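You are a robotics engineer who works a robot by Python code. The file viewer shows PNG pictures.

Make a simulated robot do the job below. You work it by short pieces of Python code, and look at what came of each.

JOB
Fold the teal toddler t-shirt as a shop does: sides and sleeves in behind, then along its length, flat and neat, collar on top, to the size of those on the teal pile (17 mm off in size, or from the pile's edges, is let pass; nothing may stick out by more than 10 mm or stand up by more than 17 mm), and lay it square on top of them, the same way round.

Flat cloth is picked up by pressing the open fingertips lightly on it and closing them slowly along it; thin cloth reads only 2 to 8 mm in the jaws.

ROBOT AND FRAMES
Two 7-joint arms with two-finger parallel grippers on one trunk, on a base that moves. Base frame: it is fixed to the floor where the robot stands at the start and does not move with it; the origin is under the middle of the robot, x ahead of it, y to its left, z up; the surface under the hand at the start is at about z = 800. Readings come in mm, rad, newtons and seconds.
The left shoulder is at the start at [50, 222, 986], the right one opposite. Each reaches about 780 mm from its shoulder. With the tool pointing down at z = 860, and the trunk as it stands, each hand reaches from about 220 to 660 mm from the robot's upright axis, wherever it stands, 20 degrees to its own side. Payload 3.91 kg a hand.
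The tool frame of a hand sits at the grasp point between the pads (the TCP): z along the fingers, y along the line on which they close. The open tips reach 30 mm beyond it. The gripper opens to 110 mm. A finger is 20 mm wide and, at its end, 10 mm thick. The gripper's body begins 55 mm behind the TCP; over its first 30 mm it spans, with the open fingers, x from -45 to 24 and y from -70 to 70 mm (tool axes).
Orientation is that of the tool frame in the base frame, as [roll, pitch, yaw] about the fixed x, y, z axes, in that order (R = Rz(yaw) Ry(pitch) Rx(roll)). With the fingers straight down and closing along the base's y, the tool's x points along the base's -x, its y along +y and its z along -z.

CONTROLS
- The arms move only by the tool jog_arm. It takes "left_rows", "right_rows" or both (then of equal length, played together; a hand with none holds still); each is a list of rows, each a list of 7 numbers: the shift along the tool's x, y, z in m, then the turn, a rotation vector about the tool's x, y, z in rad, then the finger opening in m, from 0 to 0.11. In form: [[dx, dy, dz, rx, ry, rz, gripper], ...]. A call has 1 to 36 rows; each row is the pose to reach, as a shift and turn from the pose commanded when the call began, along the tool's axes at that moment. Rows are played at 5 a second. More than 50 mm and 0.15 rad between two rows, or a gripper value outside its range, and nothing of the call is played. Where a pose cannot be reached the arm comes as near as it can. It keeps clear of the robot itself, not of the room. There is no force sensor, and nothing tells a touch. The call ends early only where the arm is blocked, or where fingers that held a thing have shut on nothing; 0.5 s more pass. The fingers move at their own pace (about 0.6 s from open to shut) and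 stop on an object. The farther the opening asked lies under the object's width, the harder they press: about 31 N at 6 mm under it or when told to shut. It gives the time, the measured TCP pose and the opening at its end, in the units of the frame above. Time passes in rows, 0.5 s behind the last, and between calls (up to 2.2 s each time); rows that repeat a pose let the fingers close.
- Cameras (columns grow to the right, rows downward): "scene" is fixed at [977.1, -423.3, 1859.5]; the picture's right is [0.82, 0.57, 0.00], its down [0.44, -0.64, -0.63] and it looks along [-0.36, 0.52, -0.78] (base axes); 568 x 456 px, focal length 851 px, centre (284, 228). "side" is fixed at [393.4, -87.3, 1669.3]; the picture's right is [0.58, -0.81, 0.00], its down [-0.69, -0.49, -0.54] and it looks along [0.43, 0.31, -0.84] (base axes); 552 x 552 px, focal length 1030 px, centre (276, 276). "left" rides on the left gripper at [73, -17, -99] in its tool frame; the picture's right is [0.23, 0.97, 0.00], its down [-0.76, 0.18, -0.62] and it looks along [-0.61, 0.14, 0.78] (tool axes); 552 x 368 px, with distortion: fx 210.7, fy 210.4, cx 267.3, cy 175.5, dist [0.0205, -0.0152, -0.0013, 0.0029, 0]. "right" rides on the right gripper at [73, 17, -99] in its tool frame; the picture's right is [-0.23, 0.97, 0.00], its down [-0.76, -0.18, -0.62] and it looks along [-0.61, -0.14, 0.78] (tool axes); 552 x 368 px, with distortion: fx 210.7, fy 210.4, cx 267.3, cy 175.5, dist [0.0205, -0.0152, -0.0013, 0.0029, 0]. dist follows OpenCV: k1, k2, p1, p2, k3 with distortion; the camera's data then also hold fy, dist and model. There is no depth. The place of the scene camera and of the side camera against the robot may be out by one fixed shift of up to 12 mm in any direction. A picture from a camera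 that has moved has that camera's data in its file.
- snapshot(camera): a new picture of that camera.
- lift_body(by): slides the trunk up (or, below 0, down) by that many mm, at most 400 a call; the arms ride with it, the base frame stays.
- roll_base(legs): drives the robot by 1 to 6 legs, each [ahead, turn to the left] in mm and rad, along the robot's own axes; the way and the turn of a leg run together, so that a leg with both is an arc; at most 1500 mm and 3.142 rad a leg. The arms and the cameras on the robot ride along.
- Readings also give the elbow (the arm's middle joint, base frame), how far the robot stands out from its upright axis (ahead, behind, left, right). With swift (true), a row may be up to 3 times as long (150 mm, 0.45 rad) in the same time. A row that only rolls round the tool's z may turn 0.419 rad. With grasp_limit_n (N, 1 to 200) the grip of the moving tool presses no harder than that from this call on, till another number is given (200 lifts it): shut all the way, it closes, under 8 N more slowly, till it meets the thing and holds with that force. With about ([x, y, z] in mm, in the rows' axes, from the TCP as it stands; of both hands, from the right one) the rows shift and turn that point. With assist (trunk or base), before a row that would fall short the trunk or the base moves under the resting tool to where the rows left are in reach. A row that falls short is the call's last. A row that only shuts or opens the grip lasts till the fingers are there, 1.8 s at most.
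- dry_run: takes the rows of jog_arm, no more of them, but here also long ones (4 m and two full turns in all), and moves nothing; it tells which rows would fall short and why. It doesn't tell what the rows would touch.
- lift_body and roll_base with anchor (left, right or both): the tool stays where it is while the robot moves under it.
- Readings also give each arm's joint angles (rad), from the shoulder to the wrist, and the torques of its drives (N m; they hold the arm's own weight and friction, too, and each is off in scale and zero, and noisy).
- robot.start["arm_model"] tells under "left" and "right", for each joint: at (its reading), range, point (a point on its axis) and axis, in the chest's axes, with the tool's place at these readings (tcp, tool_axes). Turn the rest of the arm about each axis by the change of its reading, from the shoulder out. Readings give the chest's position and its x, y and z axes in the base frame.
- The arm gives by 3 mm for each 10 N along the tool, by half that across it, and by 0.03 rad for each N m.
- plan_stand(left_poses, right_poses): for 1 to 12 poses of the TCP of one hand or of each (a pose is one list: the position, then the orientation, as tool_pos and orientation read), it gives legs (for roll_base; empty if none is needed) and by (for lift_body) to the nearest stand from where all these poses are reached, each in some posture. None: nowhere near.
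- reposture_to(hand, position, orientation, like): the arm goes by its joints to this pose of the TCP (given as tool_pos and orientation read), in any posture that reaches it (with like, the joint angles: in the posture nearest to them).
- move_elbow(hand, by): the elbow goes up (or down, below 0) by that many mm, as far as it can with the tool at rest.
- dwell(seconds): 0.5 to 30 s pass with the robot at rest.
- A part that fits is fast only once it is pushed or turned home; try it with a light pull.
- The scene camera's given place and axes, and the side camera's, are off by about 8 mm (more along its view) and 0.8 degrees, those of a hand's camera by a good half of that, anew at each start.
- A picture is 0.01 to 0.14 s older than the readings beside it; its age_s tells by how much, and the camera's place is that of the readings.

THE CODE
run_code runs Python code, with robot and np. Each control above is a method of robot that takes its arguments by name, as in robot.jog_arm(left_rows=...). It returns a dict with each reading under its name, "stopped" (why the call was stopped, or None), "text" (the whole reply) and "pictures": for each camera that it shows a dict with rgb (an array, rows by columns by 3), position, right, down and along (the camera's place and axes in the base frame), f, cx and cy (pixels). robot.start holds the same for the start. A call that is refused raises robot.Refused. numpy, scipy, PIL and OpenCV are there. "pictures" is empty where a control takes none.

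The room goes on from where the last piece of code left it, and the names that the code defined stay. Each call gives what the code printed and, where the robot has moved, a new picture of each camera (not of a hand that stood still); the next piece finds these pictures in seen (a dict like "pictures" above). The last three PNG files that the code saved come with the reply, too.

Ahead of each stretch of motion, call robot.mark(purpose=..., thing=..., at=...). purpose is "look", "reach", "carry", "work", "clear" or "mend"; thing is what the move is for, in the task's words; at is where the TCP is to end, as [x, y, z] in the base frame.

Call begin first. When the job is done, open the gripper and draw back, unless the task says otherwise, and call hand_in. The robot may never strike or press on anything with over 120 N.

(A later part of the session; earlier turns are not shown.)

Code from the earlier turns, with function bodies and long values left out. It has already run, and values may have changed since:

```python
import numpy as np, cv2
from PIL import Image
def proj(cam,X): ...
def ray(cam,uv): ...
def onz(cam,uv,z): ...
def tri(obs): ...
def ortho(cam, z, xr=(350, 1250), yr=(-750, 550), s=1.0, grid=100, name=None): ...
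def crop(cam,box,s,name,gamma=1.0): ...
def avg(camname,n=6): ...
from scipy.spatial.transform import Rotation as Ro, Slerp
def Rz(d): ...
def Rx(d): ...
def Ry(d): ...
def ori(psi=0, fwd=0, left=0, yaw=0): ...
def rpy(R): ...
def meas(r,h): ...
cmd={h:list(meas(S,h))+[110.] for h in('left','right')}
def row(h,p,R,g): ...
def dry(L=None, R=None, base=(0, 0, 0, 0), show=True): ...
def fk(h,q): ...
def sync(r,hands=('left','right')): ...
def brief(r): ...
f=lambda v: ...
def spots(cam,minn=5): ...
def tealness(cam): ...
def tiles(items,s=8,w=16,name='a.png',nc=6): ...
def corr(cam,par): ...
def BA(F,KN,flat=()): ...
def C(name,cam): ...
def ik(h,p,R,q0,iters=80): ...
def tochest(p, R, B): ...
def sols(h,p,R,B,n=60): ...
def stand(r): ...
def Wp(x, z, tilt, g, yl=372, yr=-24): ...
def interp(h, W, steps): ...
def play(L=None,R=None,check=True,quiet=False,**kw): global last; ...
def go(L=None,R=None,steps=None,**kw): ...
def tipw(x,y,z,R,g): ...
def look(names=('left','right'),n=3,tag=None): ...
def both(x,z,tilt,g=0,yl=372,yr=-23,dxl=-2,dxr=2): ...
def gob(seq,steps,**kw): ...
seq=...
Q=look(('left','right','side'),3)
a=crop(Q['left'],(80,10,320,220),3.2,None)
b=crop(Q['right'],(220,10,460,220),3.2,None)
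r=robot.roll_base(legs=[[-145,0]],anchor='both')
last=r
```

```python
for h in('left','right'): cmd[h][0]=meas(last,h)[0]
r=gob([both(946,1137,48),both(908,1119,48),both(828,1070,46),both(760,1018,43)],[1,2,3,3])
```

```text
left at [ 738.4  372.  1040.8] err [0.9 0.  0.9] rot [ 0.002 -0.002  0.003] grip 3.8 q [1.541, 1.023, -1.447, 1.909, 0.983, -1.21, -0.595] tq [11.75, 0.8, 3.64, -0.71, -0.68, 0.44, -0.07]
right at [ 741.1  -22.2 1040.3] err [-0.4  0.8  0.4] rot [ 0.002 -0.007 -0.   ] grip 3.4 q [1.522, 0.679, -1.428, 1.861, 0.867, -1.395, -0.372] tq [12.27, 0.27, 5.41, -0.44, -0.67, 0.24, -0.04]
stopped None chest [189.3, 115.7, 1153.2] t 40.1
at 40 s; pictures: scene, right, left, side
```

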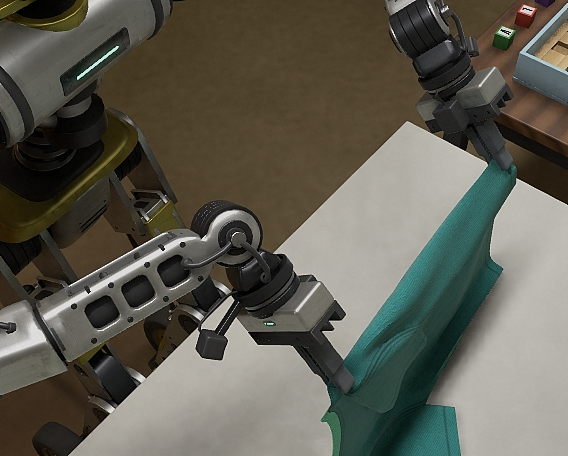

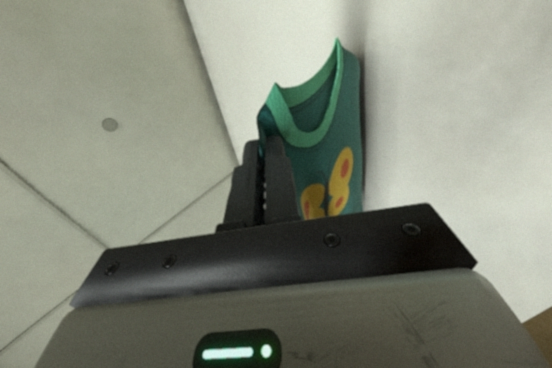

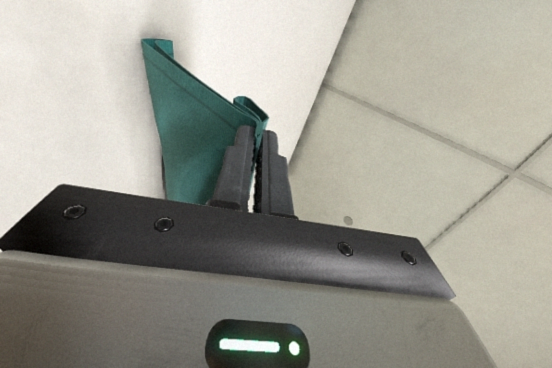

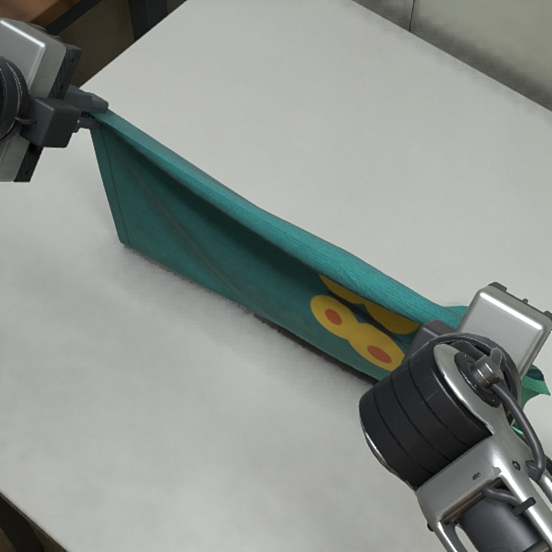

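```python
cs=C('scene',seen['scene'])
print('sleeve low corner',onz(cs,(455,406),803),'pit',onz(cs,(427,405),803),'hem corner',onz(cs,(502,268),803))
crop(seen['scene'],(300,140,568,456),3.2,'a.png',0.8)
```

```text
sleeve low corner [847.97468503 143.15644599 803.        ] pit [816.40599065 122.70146567 803.        ] hem corner [797.35992752 387.60106486 803.        ]
at 40 s; pictures: a.png
```

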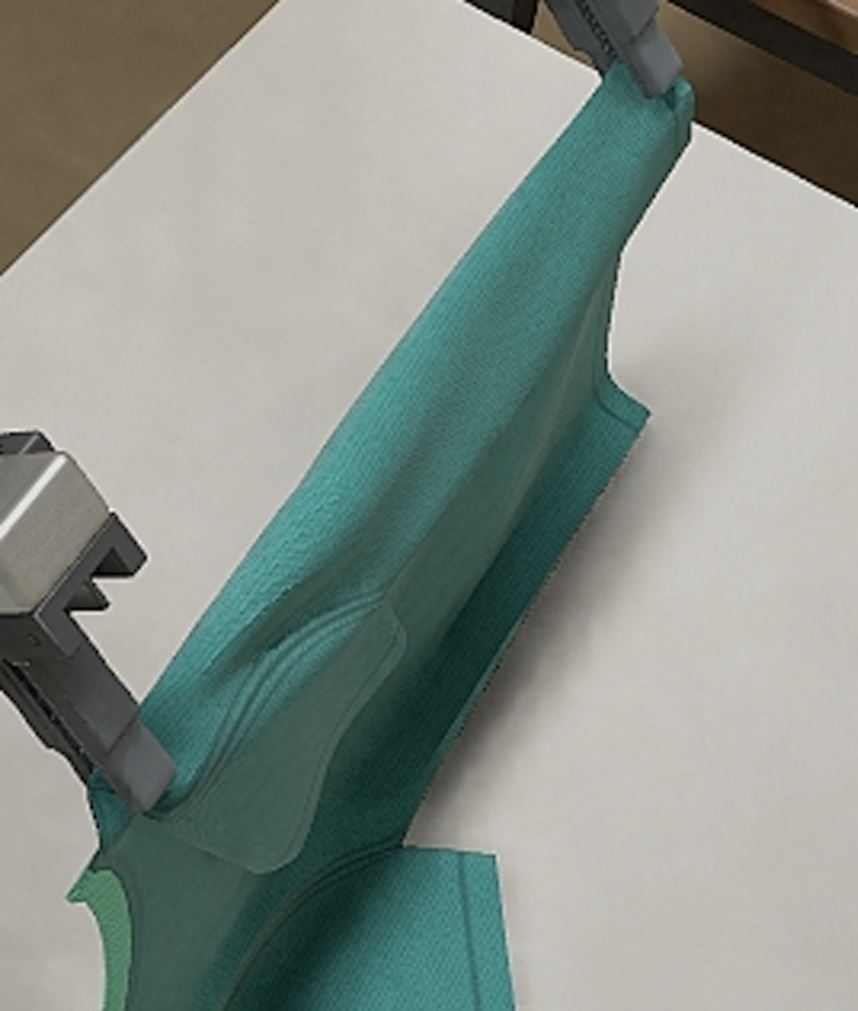

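```python
seq=[both(690,962,39),both(628,900,33),both(583,846,32),both(560,812,33)]
rel=[both(556,819,33,24),both(528,822,30,30),both(530,860,12,40),both(560,900,0,60)]
dry([s[0] for s in seq+rel],[s[1] for s in seq+rel])
r=gob(seq,[3,3,3,3])
```

```text
every row is in reach
left at [541.8 372.5 838.8] err [0.1 0.5 1.6] rot [ 0.     0.003 -0.002] grip 3.8 q [1.012, 1.288, -1.695, 2.374, 0.361, -1.1, -0.134] tq [6.14, 4.09, 1.91, 2.52, -0.42, -0.1, -0.05]
right at [545.7 -21.5 836.9] err [ 0.   1.5 -0.3] rot [0.011 0.003 0.002] grip 3.4 q [1.052, 0.805, -1.726, 2.314, 0.365, -1.459, 0.079] tq [8.73, 1.38, 3.45, 2.28, -0.43, 0.01, -0.05]
stopped None chest [189.3, 115.7, 1156.8] t 43.8
at 44 s; pictures: scene, right, left, side
```

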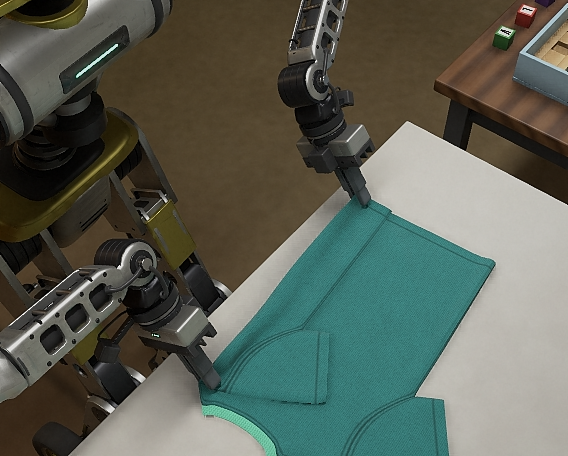

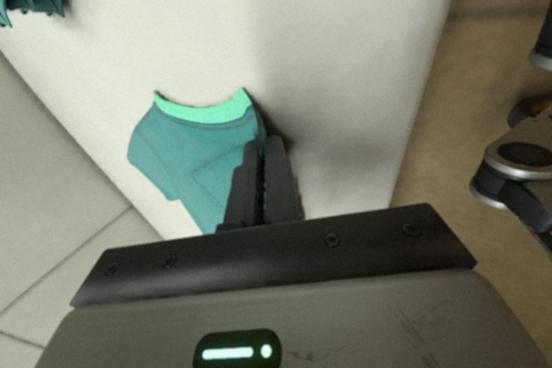

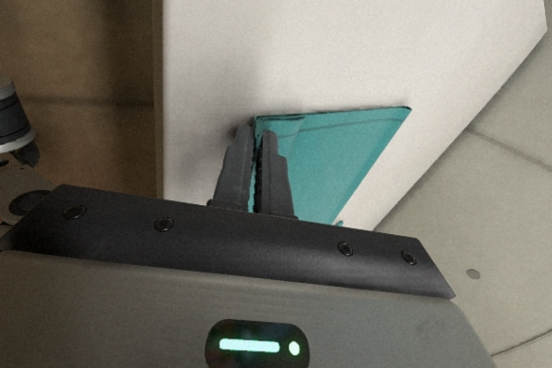

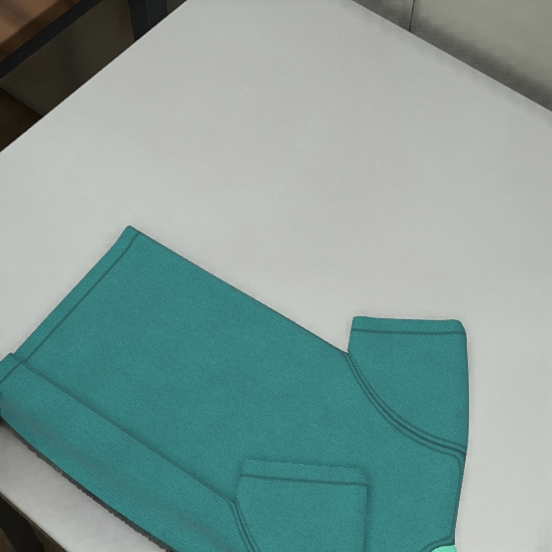

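```python
robot.mark(purpose='clear',thing='teal toddler t-shirt, first fold',at=[560,372,930])
rel=[both(559,815,33,12),both(557,820,33,26),both(522,823,30,30),both(522,860,12,40),both(560,915,0,60)]
r=gob(rel,[1,1,3,3,3])
Q=look(('scene','side','left','right'),2)
a=ortho(C('scene',Q['scene']),805,xr=(500,930),yr=(-100,420),s=1.5,grid=50)
b=ortho(C('side',Q['side']),805,xr=(500,930),yr=(-100,420),s=1.5,grid=50)
Image.fromarray(np.hstack([a,b])).save('a.png')
```

```text
left at [558.6 372.1 944.8] err [ 0.6  0.1 -0.2] rot [ 0.    -0.     0.002] grip 60.0 q [1.421, 1.14, -1.478, 2.119, 1.496, -1.567, -0.592] tq [8.8, 0.66, 2.88, 0.34, -0.1, 0.0, -0.01]
right at [562.2 -22.8 944.5] err [ 0.2  0.2 -0.5] rot [ 0.003 -0.002 -0.   ] grip 60.0 q [1.347, 0.745, -1.395, 2.066, 1.436, -1.665, -0.272] tq [10.59, 0.51, 4.67, 0.59, -0.07, 0.0, -0.03]
stopped None chest [189.3, 115.6, 1156.9] t 47.3
at 47 s; pictures: scene, right, left, side, a.png
```

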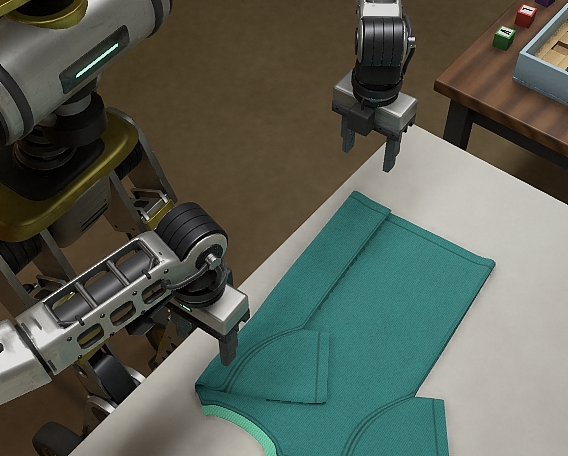

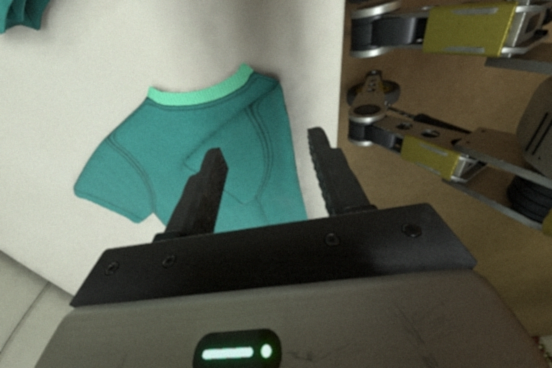

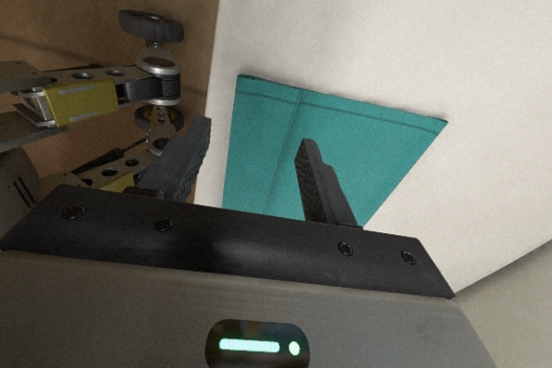

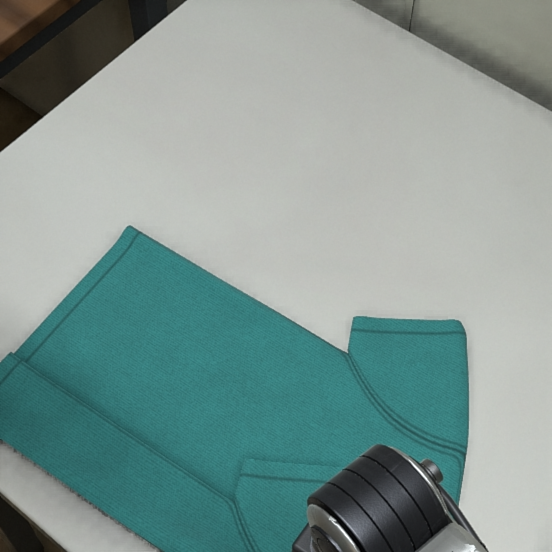

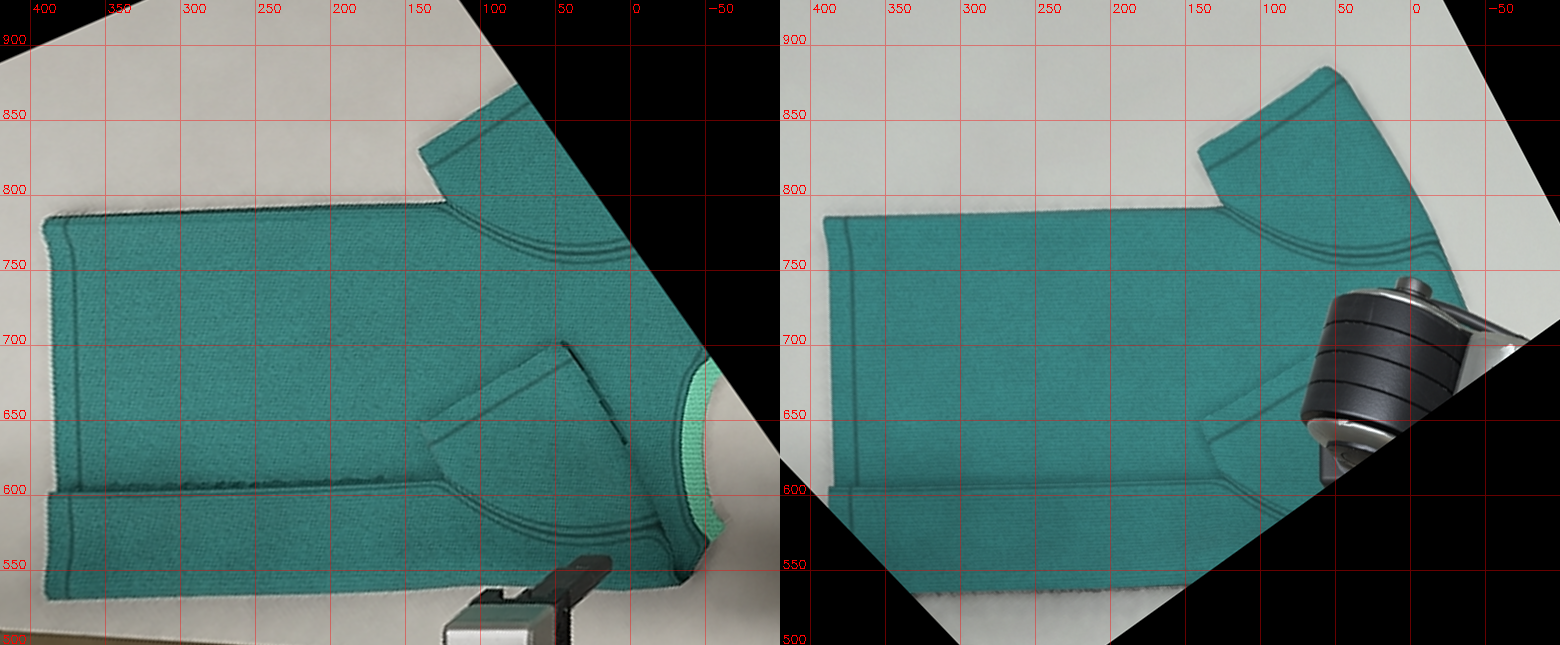

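```python
robot.mark(purpose='reach',thing='teal toddler t-shirt, far hem corner and far sleeve',at=[766,374,832])
r=robot.roll_base(legs=[[97,0]]); brief(r); last=r; sync(r)
for h,psi in(('left',-90),('right',90)): print(Ro.from_matrix(cmd[h][1]@ori(psi).T).as_rotvec())
L=[tipw(750,374,860,ori(-90),36),tipw(766,374,815,ori(-90),32)]
R=[tipw(830,56,865,ori(90),38),tipw(857,66,815,ori(90),34)]
r=go(L,R,[5,3])
Q=look(('left','right'),3)
a=ortho(C('left',Q['left']),803,xr=(660,840),yr=(260,420),s=4,grid=20)
b=ortho(C('right',Q['right']),803,xr=(740,920),yr=(-20,160),s=4,grid=20)
Image.fromarray(np.hstack([a,b])).save('a.png')
```

```text
{'stopped': None, 'clock': 48.7, 'left_tool_pos': [654.5, 371.3, 944.8], 'left_orientation': [-3.14, 0.0, 1.569], 'left_grip_width': 60.0, 'left_joint angles': [1.421, 1.141, -1.478, 2.119, 1.496, -1.567, -0.593], 'left_joint torques': [9.24, 1.52, 2.81, 0.24, -0.01, -0.06, -0.04], 'left_elbow': [477.0, 599.0, 1138.0], 'right_tool_pos': [657.3, -23.6, 944.4], 'right_orientation': [-3.14, 0.003, -1.573], 'right_grip_width': 60.0, 'right_joint angles': [1.347, 0.744, -1.395, 2.066, 1.436, -1.665, -0.272], 'right_joint torques': [11.02, 0.42, 4.7, 0.6, -0.04, -0.05, -0.03], 'right_elbow': [560.0, -295.0, 1109.0], 'trunk travel left (down, up)': [-399.0, 84.0], 'robot x, y, heading': [285.2, 116.4, -0.004], 'stands out': [430.0, 290.0, 550.0, 470.0], 'chest position': [284.7, 115.4, 1156.9]}
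[ 1.43046316e-06  1.59265316e-03 -1.79632642e-03]
[ 0.00299824 -0.00159596 -0.00220606]
Traceback (most recent call last):
  File "code27", line 7, in <module>
    r=go(L,R,[5,3])
  File "code16", line 32, in go
    return play(interp('left',L,steps) if L else None,interp('right',R,steps) if R else None,**kw)
  File "code16", line 22, in play
    r=robot.jog_arm(**rows,**kw); last=r
Refused: row 1 steps farther than a row can; nothing moved
at 49 s; pictures: scene, right, left, side
```

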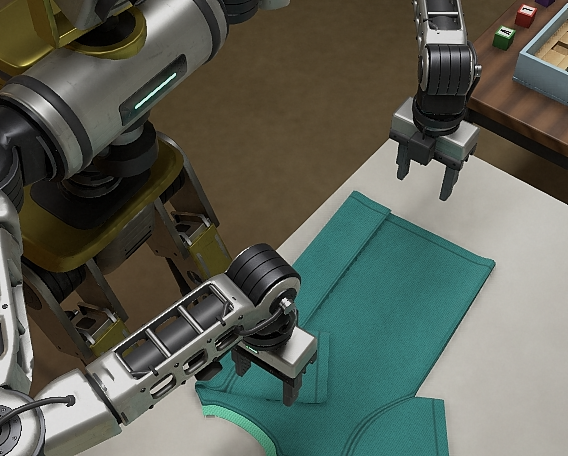

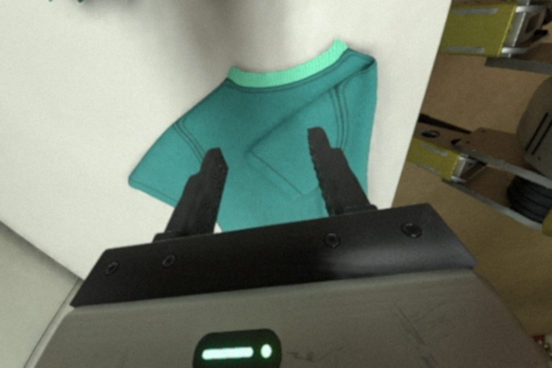

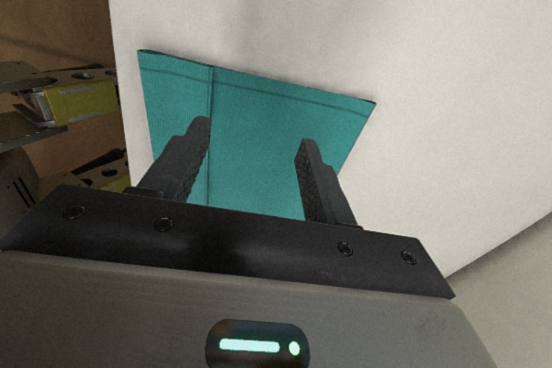

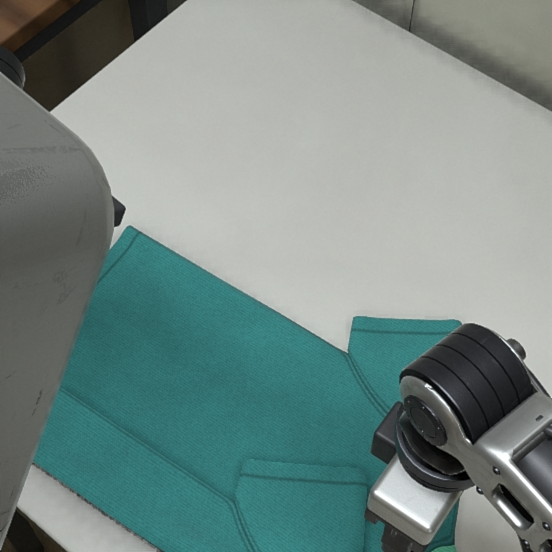

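```python
Q=look(('left','right'),3)
a=ortho(C('left',Q['left']),804,xr=(510,900),yr=(260,420),s=2.6,grid=20)
b=ortho(C('right',Q['right']),804,xr=(510,900),yr=(-80,160),s=2.6,grid=20)
Image.fromarray(np.hstack([a,b])).save('b.png')
r=go(L,R,[7,3])
Q=look(('left','right'),3)
a=ortho(C('left',Q['left']),803,xr=(660,840),yr=(260,420),s=4,grid=20)
b=ortho(C('right',Q['right']),803,xr=(740,920),yr=(-20,160),s=4,grid=20)
Image.fromarray(np.hstack([a,b])).save('a.png')
```

```text
left at [765.8 374.6 846.3] err [-0.2  0.6  1.3] rot [ 0.004 -0.004 -0.002] grip 31.9 q [1.285, 0.841, -1.553, 1.543, 1.377, -1.372, -0.848] tq [13.22, 1.16, 3.1, 0.91, 0.0, -0.17, 0.02]
right at [856.1  67.  846.1] err [-0.9  1.   1.1] rot [ 0.002 -0.002 -0.002] grip 35.0 q [1.297, 0.028, -1.44, 0.709, 1.3, -1.438, -0.894] tq [16.29, -1.08, 2.75, 1.16, -0.08, -0.05, -0.04]
stopped None chest [284.8, 115.4, 1157.1] t 51.8
at 52 s; pictures: scene, right, left, side, b.png, a.png
```

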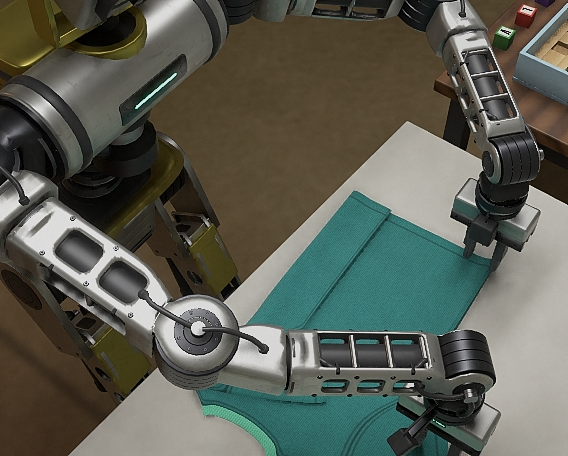

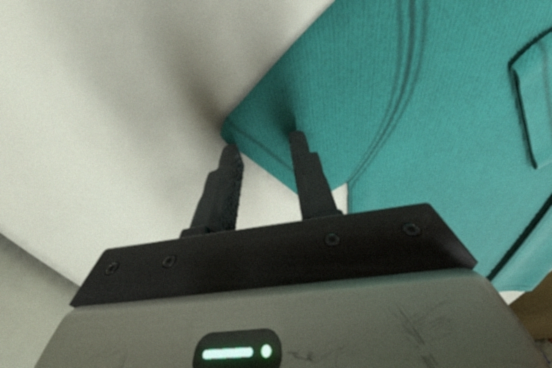

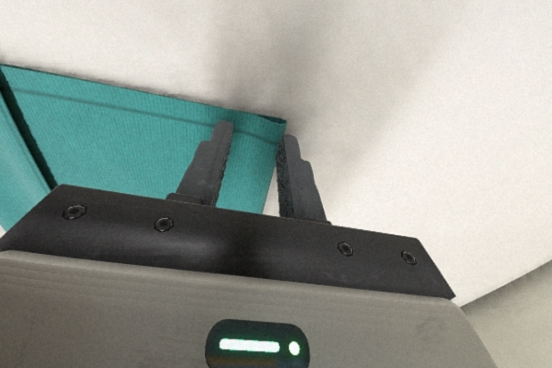

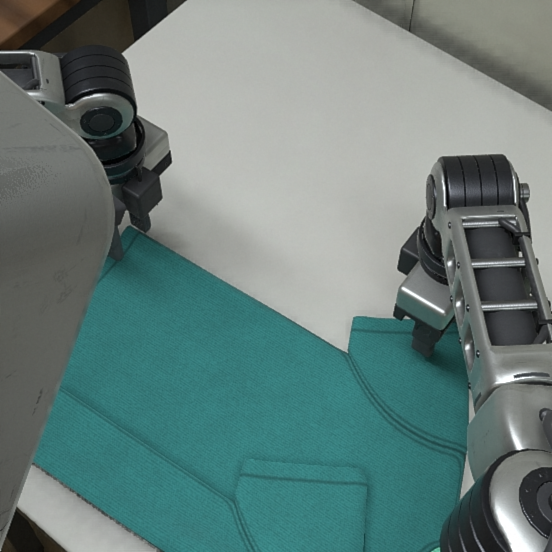

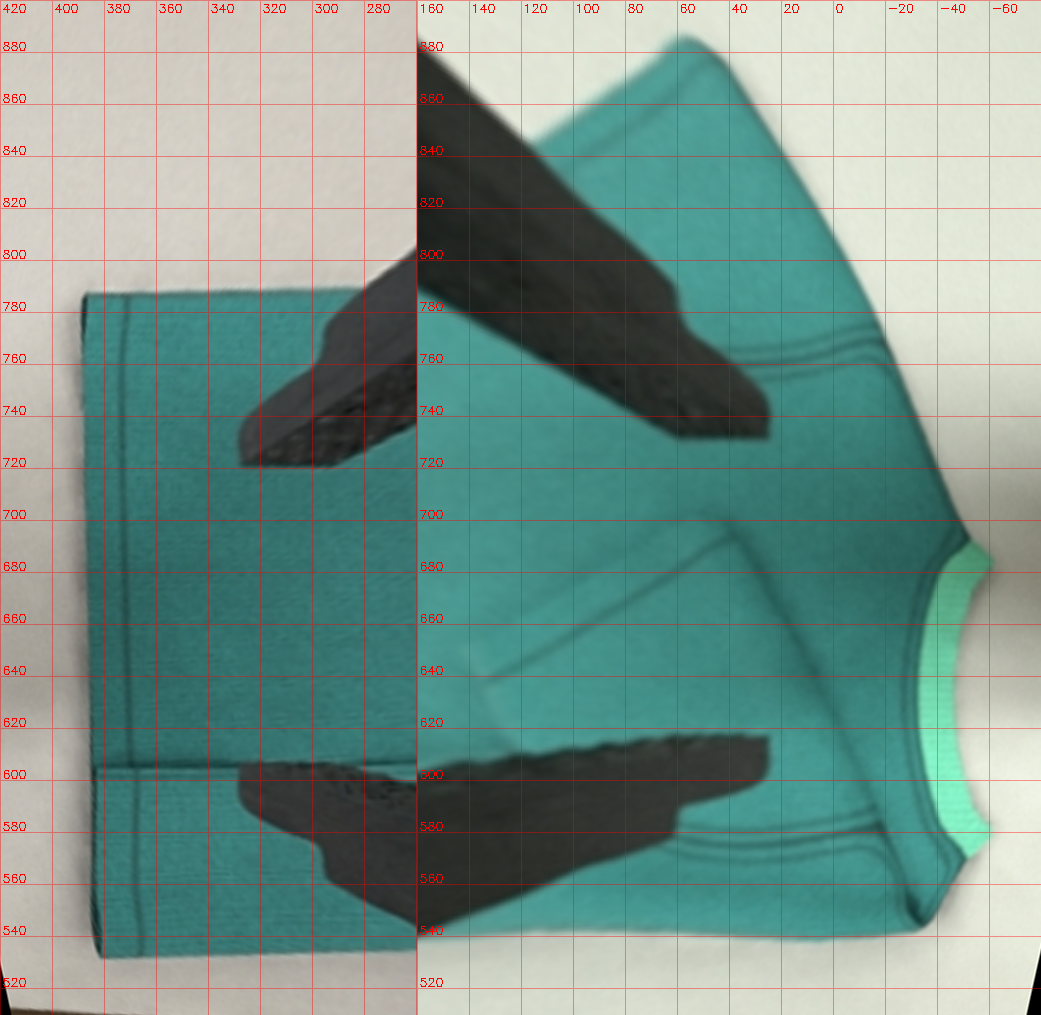

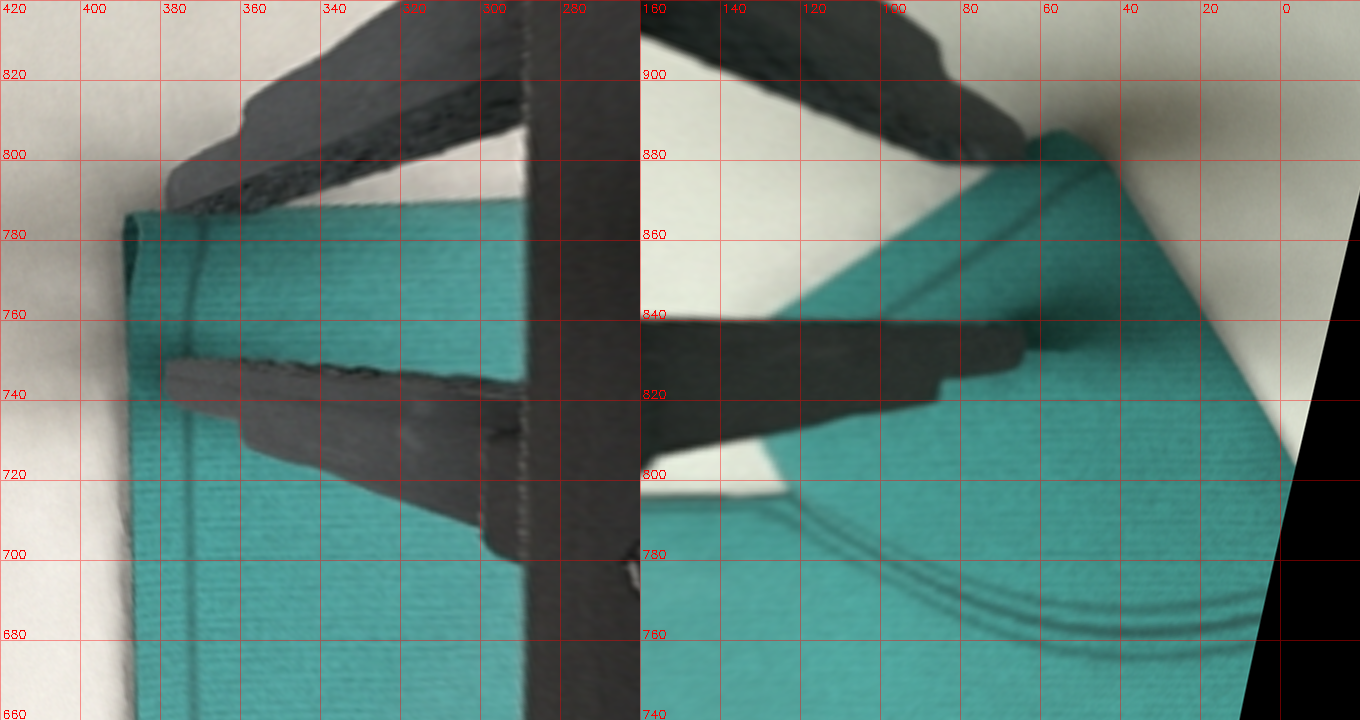

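```python
robot.mark(purpose='work',thing='teal toddler t-shirt: pinch far hem corner and sleeve',at=[752,374,829])
L=[tipw(766,375,806,ori(-90),32),tipw(766,375,798.8,ori(-90),32),tipw(766,375,798.8,ori(-90),32)]
R=[tipw(857,64,806,ori(90),34),tipw(857,64,798.8,ori(90),34),tipw(857,64,798.8,ori(90),34)]
for gl,gr in((27,28),(22,23),(17,18),(12,12),(6,6),(0,0),(0,0)):
    L.append(tipw(750+max(gl,4)/2,375,798.8,ori(-90),gl)); R.append(tipw(840+max(gr,4)/2,64,798.8,ori(90),gr))
r=play(L,R)
Q=look()
a=crop(Q['left'],(170,80,350,200),4.2,None);b=crop(Q['right'],(170,80,350,200),4.2,None)
Image.fromarray(np.hstack([a,b])).save('a.png')
```

```text
left at [751.9 375.  832.4] err [-0.1  0.   3.6] rot [-0.003 -0.006  0.002] grip 2.3 q [1.246, 0.871, -1.557, 1.59, 1.354, -1.337, -0.822] tq [9.7, 2.88, 2.11, 1.08, 0.06, -0.24, 0.04]
right at [842.3  65.6 832.5] err [0.3 1.6 3.7] rot [-0.002 -0.002  0.002] grip 4.6 q [1.278, 0.077, -1.489, 0.815, 1.314, -1.414, -0.831] tq [12.07, -0.86, 1.93, 0.96, 0.09, -0.25, -0.04]
stopped None chest [284.2, 115.2, 1156.8] t 53.9
at 54 s; pictures: scene, right, left, side, a.png
```

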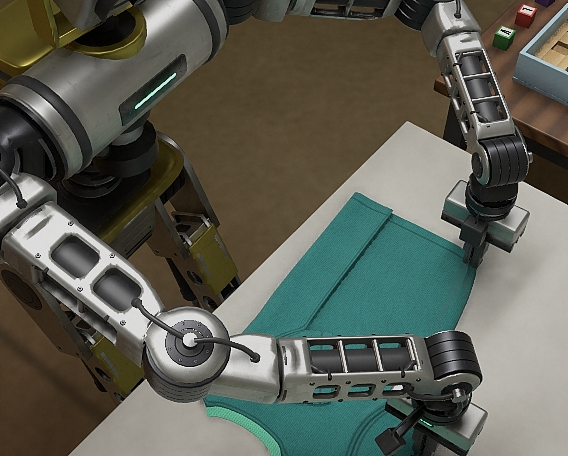

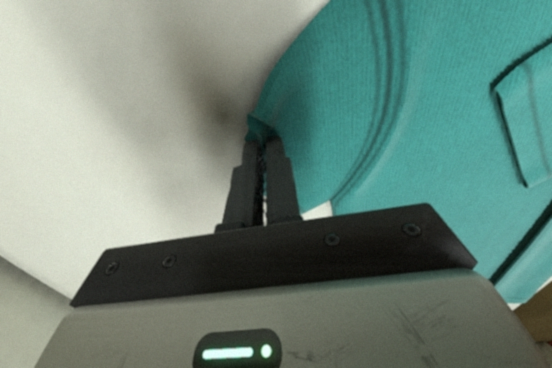

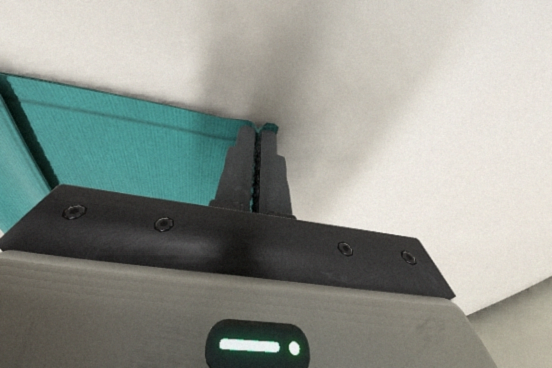

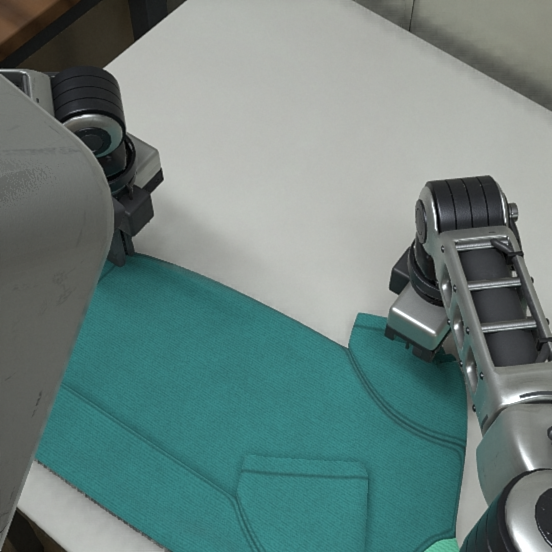

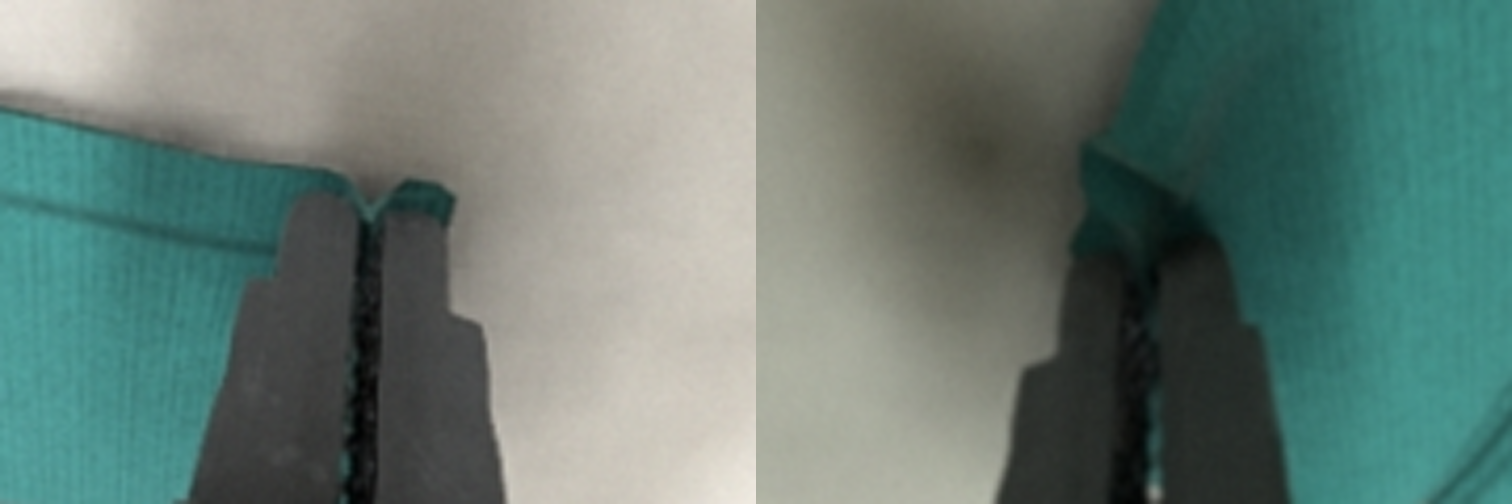

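```python
def edge_x(cam,z,y,x0,x1,first=True):
    xs=np.arange(x0,x1,0.25); W=np.stack([np.repeat(xs[None],7,0),np.repeat((y+np.arange(-3,4.))[:,None],len(xs),1),np.full((7,len(xs)),float(z))],-1)
    uv=proj(cam,W).astype(np.float32); t=cv2.remap(tealness(cam).astype(np.float32),uv[...,0],uv[...,1],cv2.INTER_LINEAR).mean(0)
    i=np.nonzero(t>0.17)[0]
    return None if len(i)==0 else float(xs[i[0] if first else i[-1]])
cs=C('scene',seen['scene']);ci=C('side',seen['side'])
print([(y,edge_x(cs,806,y,510,600)) for y in(375,330,280,230,180)],[(y,edge_x(ci,803,y,510,600)) for y in(280,230,180)])
xfL,xfR=710.,716.   # fold axis under each hand
def fold2(a,tilt,g=0,kl=1.0,kr=1.0):
    t=np.radians(a); rl,rr=752-xfL,842.3-xfR
    zl=802+a/180*12; zr=802+a/180*17
    return (tipw(xfL+rl*np.cos(t),375,zl+rl*np.sin(t)*0.95,ori(-90,fwd=tilt),g),
            tipw(xfR+rr*np.cos(t),64.5,zr+rr*np.sin(t)*0.88,ori(90,fwd=tilt),g))
robot.mark(purpose='work',thing='teal toddler t-shirt: fold the second side and sleeve in',at=[655,375,838])
seq=[fold2(a,max(0,(a-40)/140*35)) for a in np.arange(10,121,10)]
rest=[fold2(a,max(0,(a-40)/140*35)) for a in (150,180)]
dry([s[0] for s in seq+rest],[s[1] for s in seq+rest])
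r=play([s[0] for s in seq],[s[1] for s in seq])
```

```text
[(375, 535.75), (330, 537.0), (280, 538.25), (230, 539.0), (180, 540.25)] [(280, 540.75), (230, 541.5), (180, 543.5)]
every row is in reach
left at [677.9 375.3 873.8] err [-0.8  0.3  1.1] rot [ 0.    -0.002  0.003] grip 2.3 q [1.196, 1.208, -1.555, 2.211, 0.941, -1.218, -0.445] tq [8.72, 2.59, 2.92, 1.22, -0.31, -0.01, -0.1]
right at [641.8  64.5 938.8] err [-0.8  0.   1. ] rot [ 0.002  0.    -0.002] grip 3.8 q [1.372, 0.463, -1.536, 2.206, 1.049, -1.684, 0.133] tq [10.96, -1.02, 4.59, 0.59, -0.29, -0.18, -0.03]
stopped None chest [284.8, 115.4, 1156.8] t 56.8
at 57 s; pictures: scene, right, left, side
```

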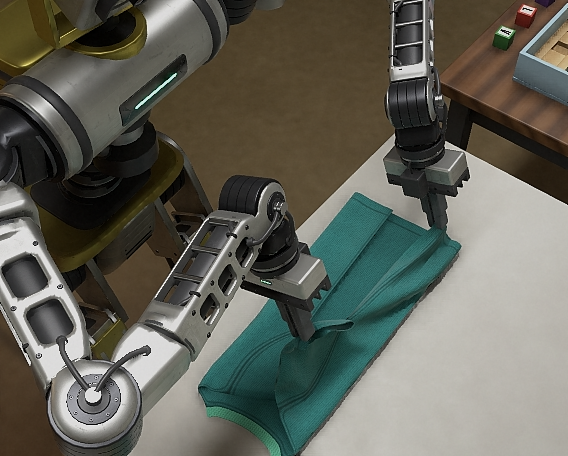

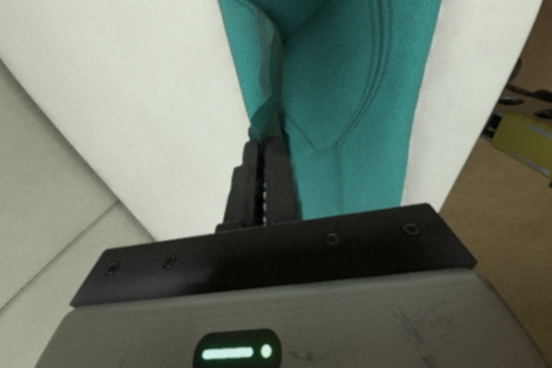

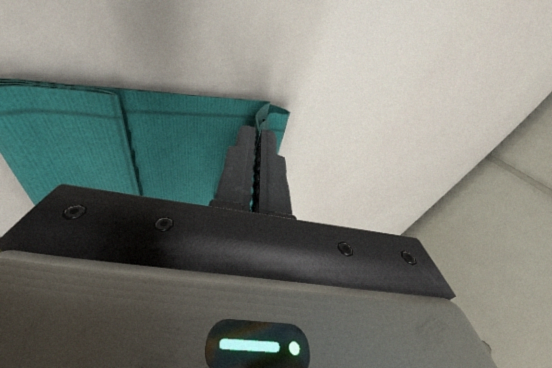

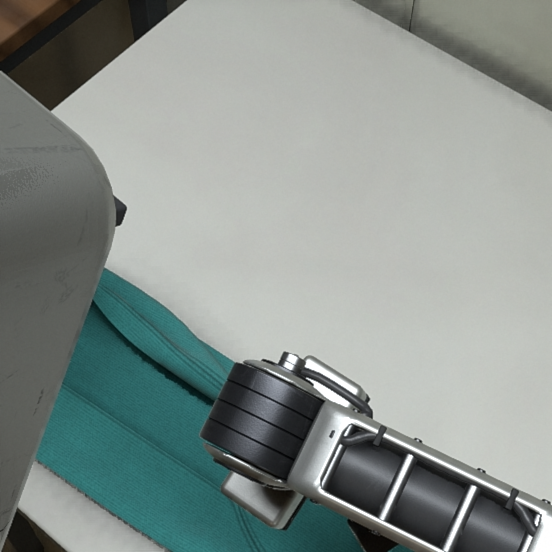

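```python
Q=look(('scene','side','left','right'),3)
crop(Q['scene'],(190,170,480,456),4.2,'a.png',0.75)
a=crop(Q['left'],(170,70,350,200),4.2,None,.8);b=crop(Q['side'],(70,250,250,380),4.2,None,.8)
Image.fromarray(np.hstack([a,b])).save('b.png')
```

```text
at 61 s; pictures: a.png, b.png
```

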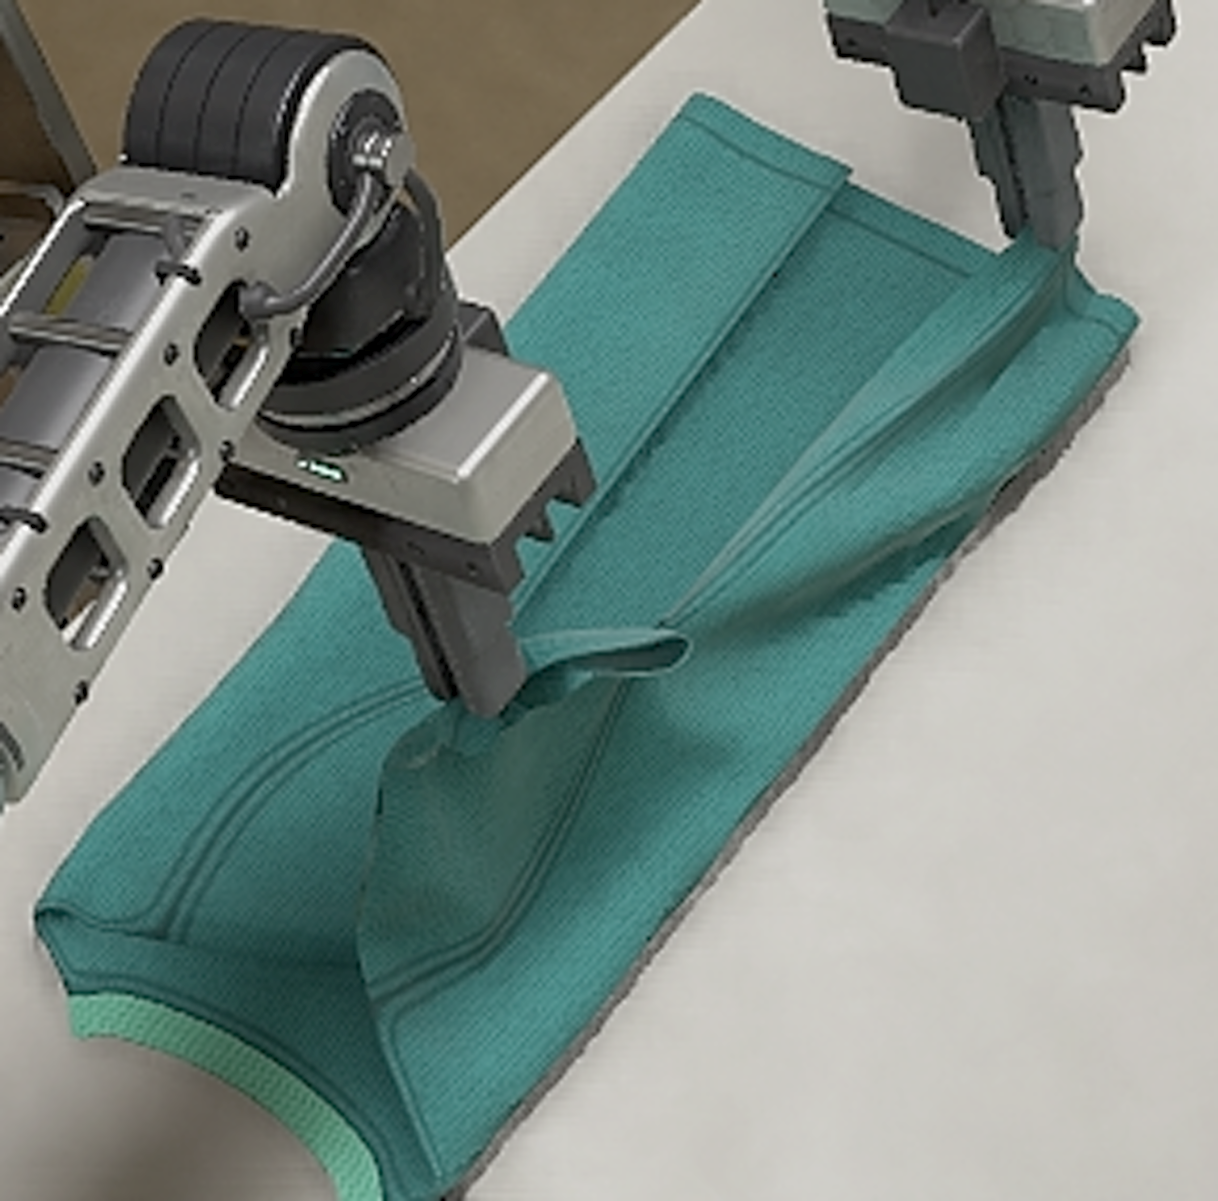

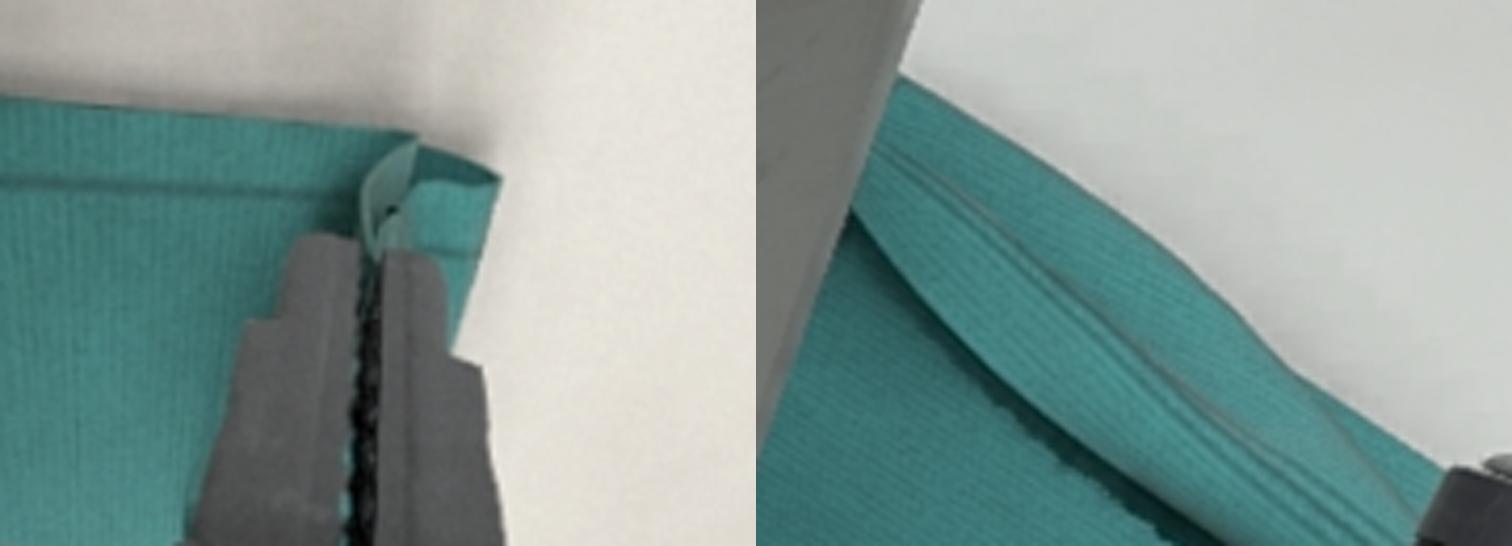

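```python
seq=[fold2(a,max(0,(a-40)/140*35)) for a in (130,140,150,160,170)]
r=play([s[0] for s in seq],[s[1] for s in seq])
Q=look(('scene','side','left','right'),2)
cs=C('scene',Q['scene']);ci=C('side',Q['side'])
print([(y,edge_x(cs,806,y,510,800),edge_x(cs,806,y,510,800,False)) for y in(378,330,280,230,180,130,80,30,-10)])
print([(y,edge_x(ci,806,y,510,800),edge_x(ci,806,y,510,800,False)) for y in(330,280,230,180)])
a=ortho(cs,807,xr=(500,800),yr=(-100,420),s=2.5,grid=50,name='a.png')
crop(Q['scene'],(190,170,480,456),4.2,'b.png',0.75)
```

```text
left at [652.1 375.4 846.9] err [-0.4  0.4  1.3] rot [ 0.002 -0.     0.003] grip 2.3 q [1.016, 1.283, -1.63, 2.346, 0.443, -1.103, -0.19] tq [6.53, 5.02, 2.14, 2.19, -0.54, 0.14, -0.1]
right at [574.8  64.9 863.6] err [-0.7  0.4  0.9] rot [ 0.002 -0.    -0.   ] grip 3.4 q [1.192, 0.361, -1.885, 2.37, 0.499, -1.798, 0.454] tq [8.86, -0.89, 3.63, 2.36, -0.35, -0.22, 0.0]
stopped None chest [284.8, 115.4, 1156.9] t 64.3
[(378, 535.5, 712.5), (330, 536.75, 715.25), (280, 538.0, 715.5), (230, 539.0, 712.25), (180, 540.25, 713.0), (130, 543.25, 713.25), (80, 586.5, 713.25), (30, 544.25, 712.5), (-10, 543.75, 710.75)]
[(330, 618.5, 717.75), (280, 540.25, 717.5), (230, 541.0, 714.25), (180, 543.0, 713.5)]
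at 65 s; pictures: scene, right, left, side, a.png, b.png
```

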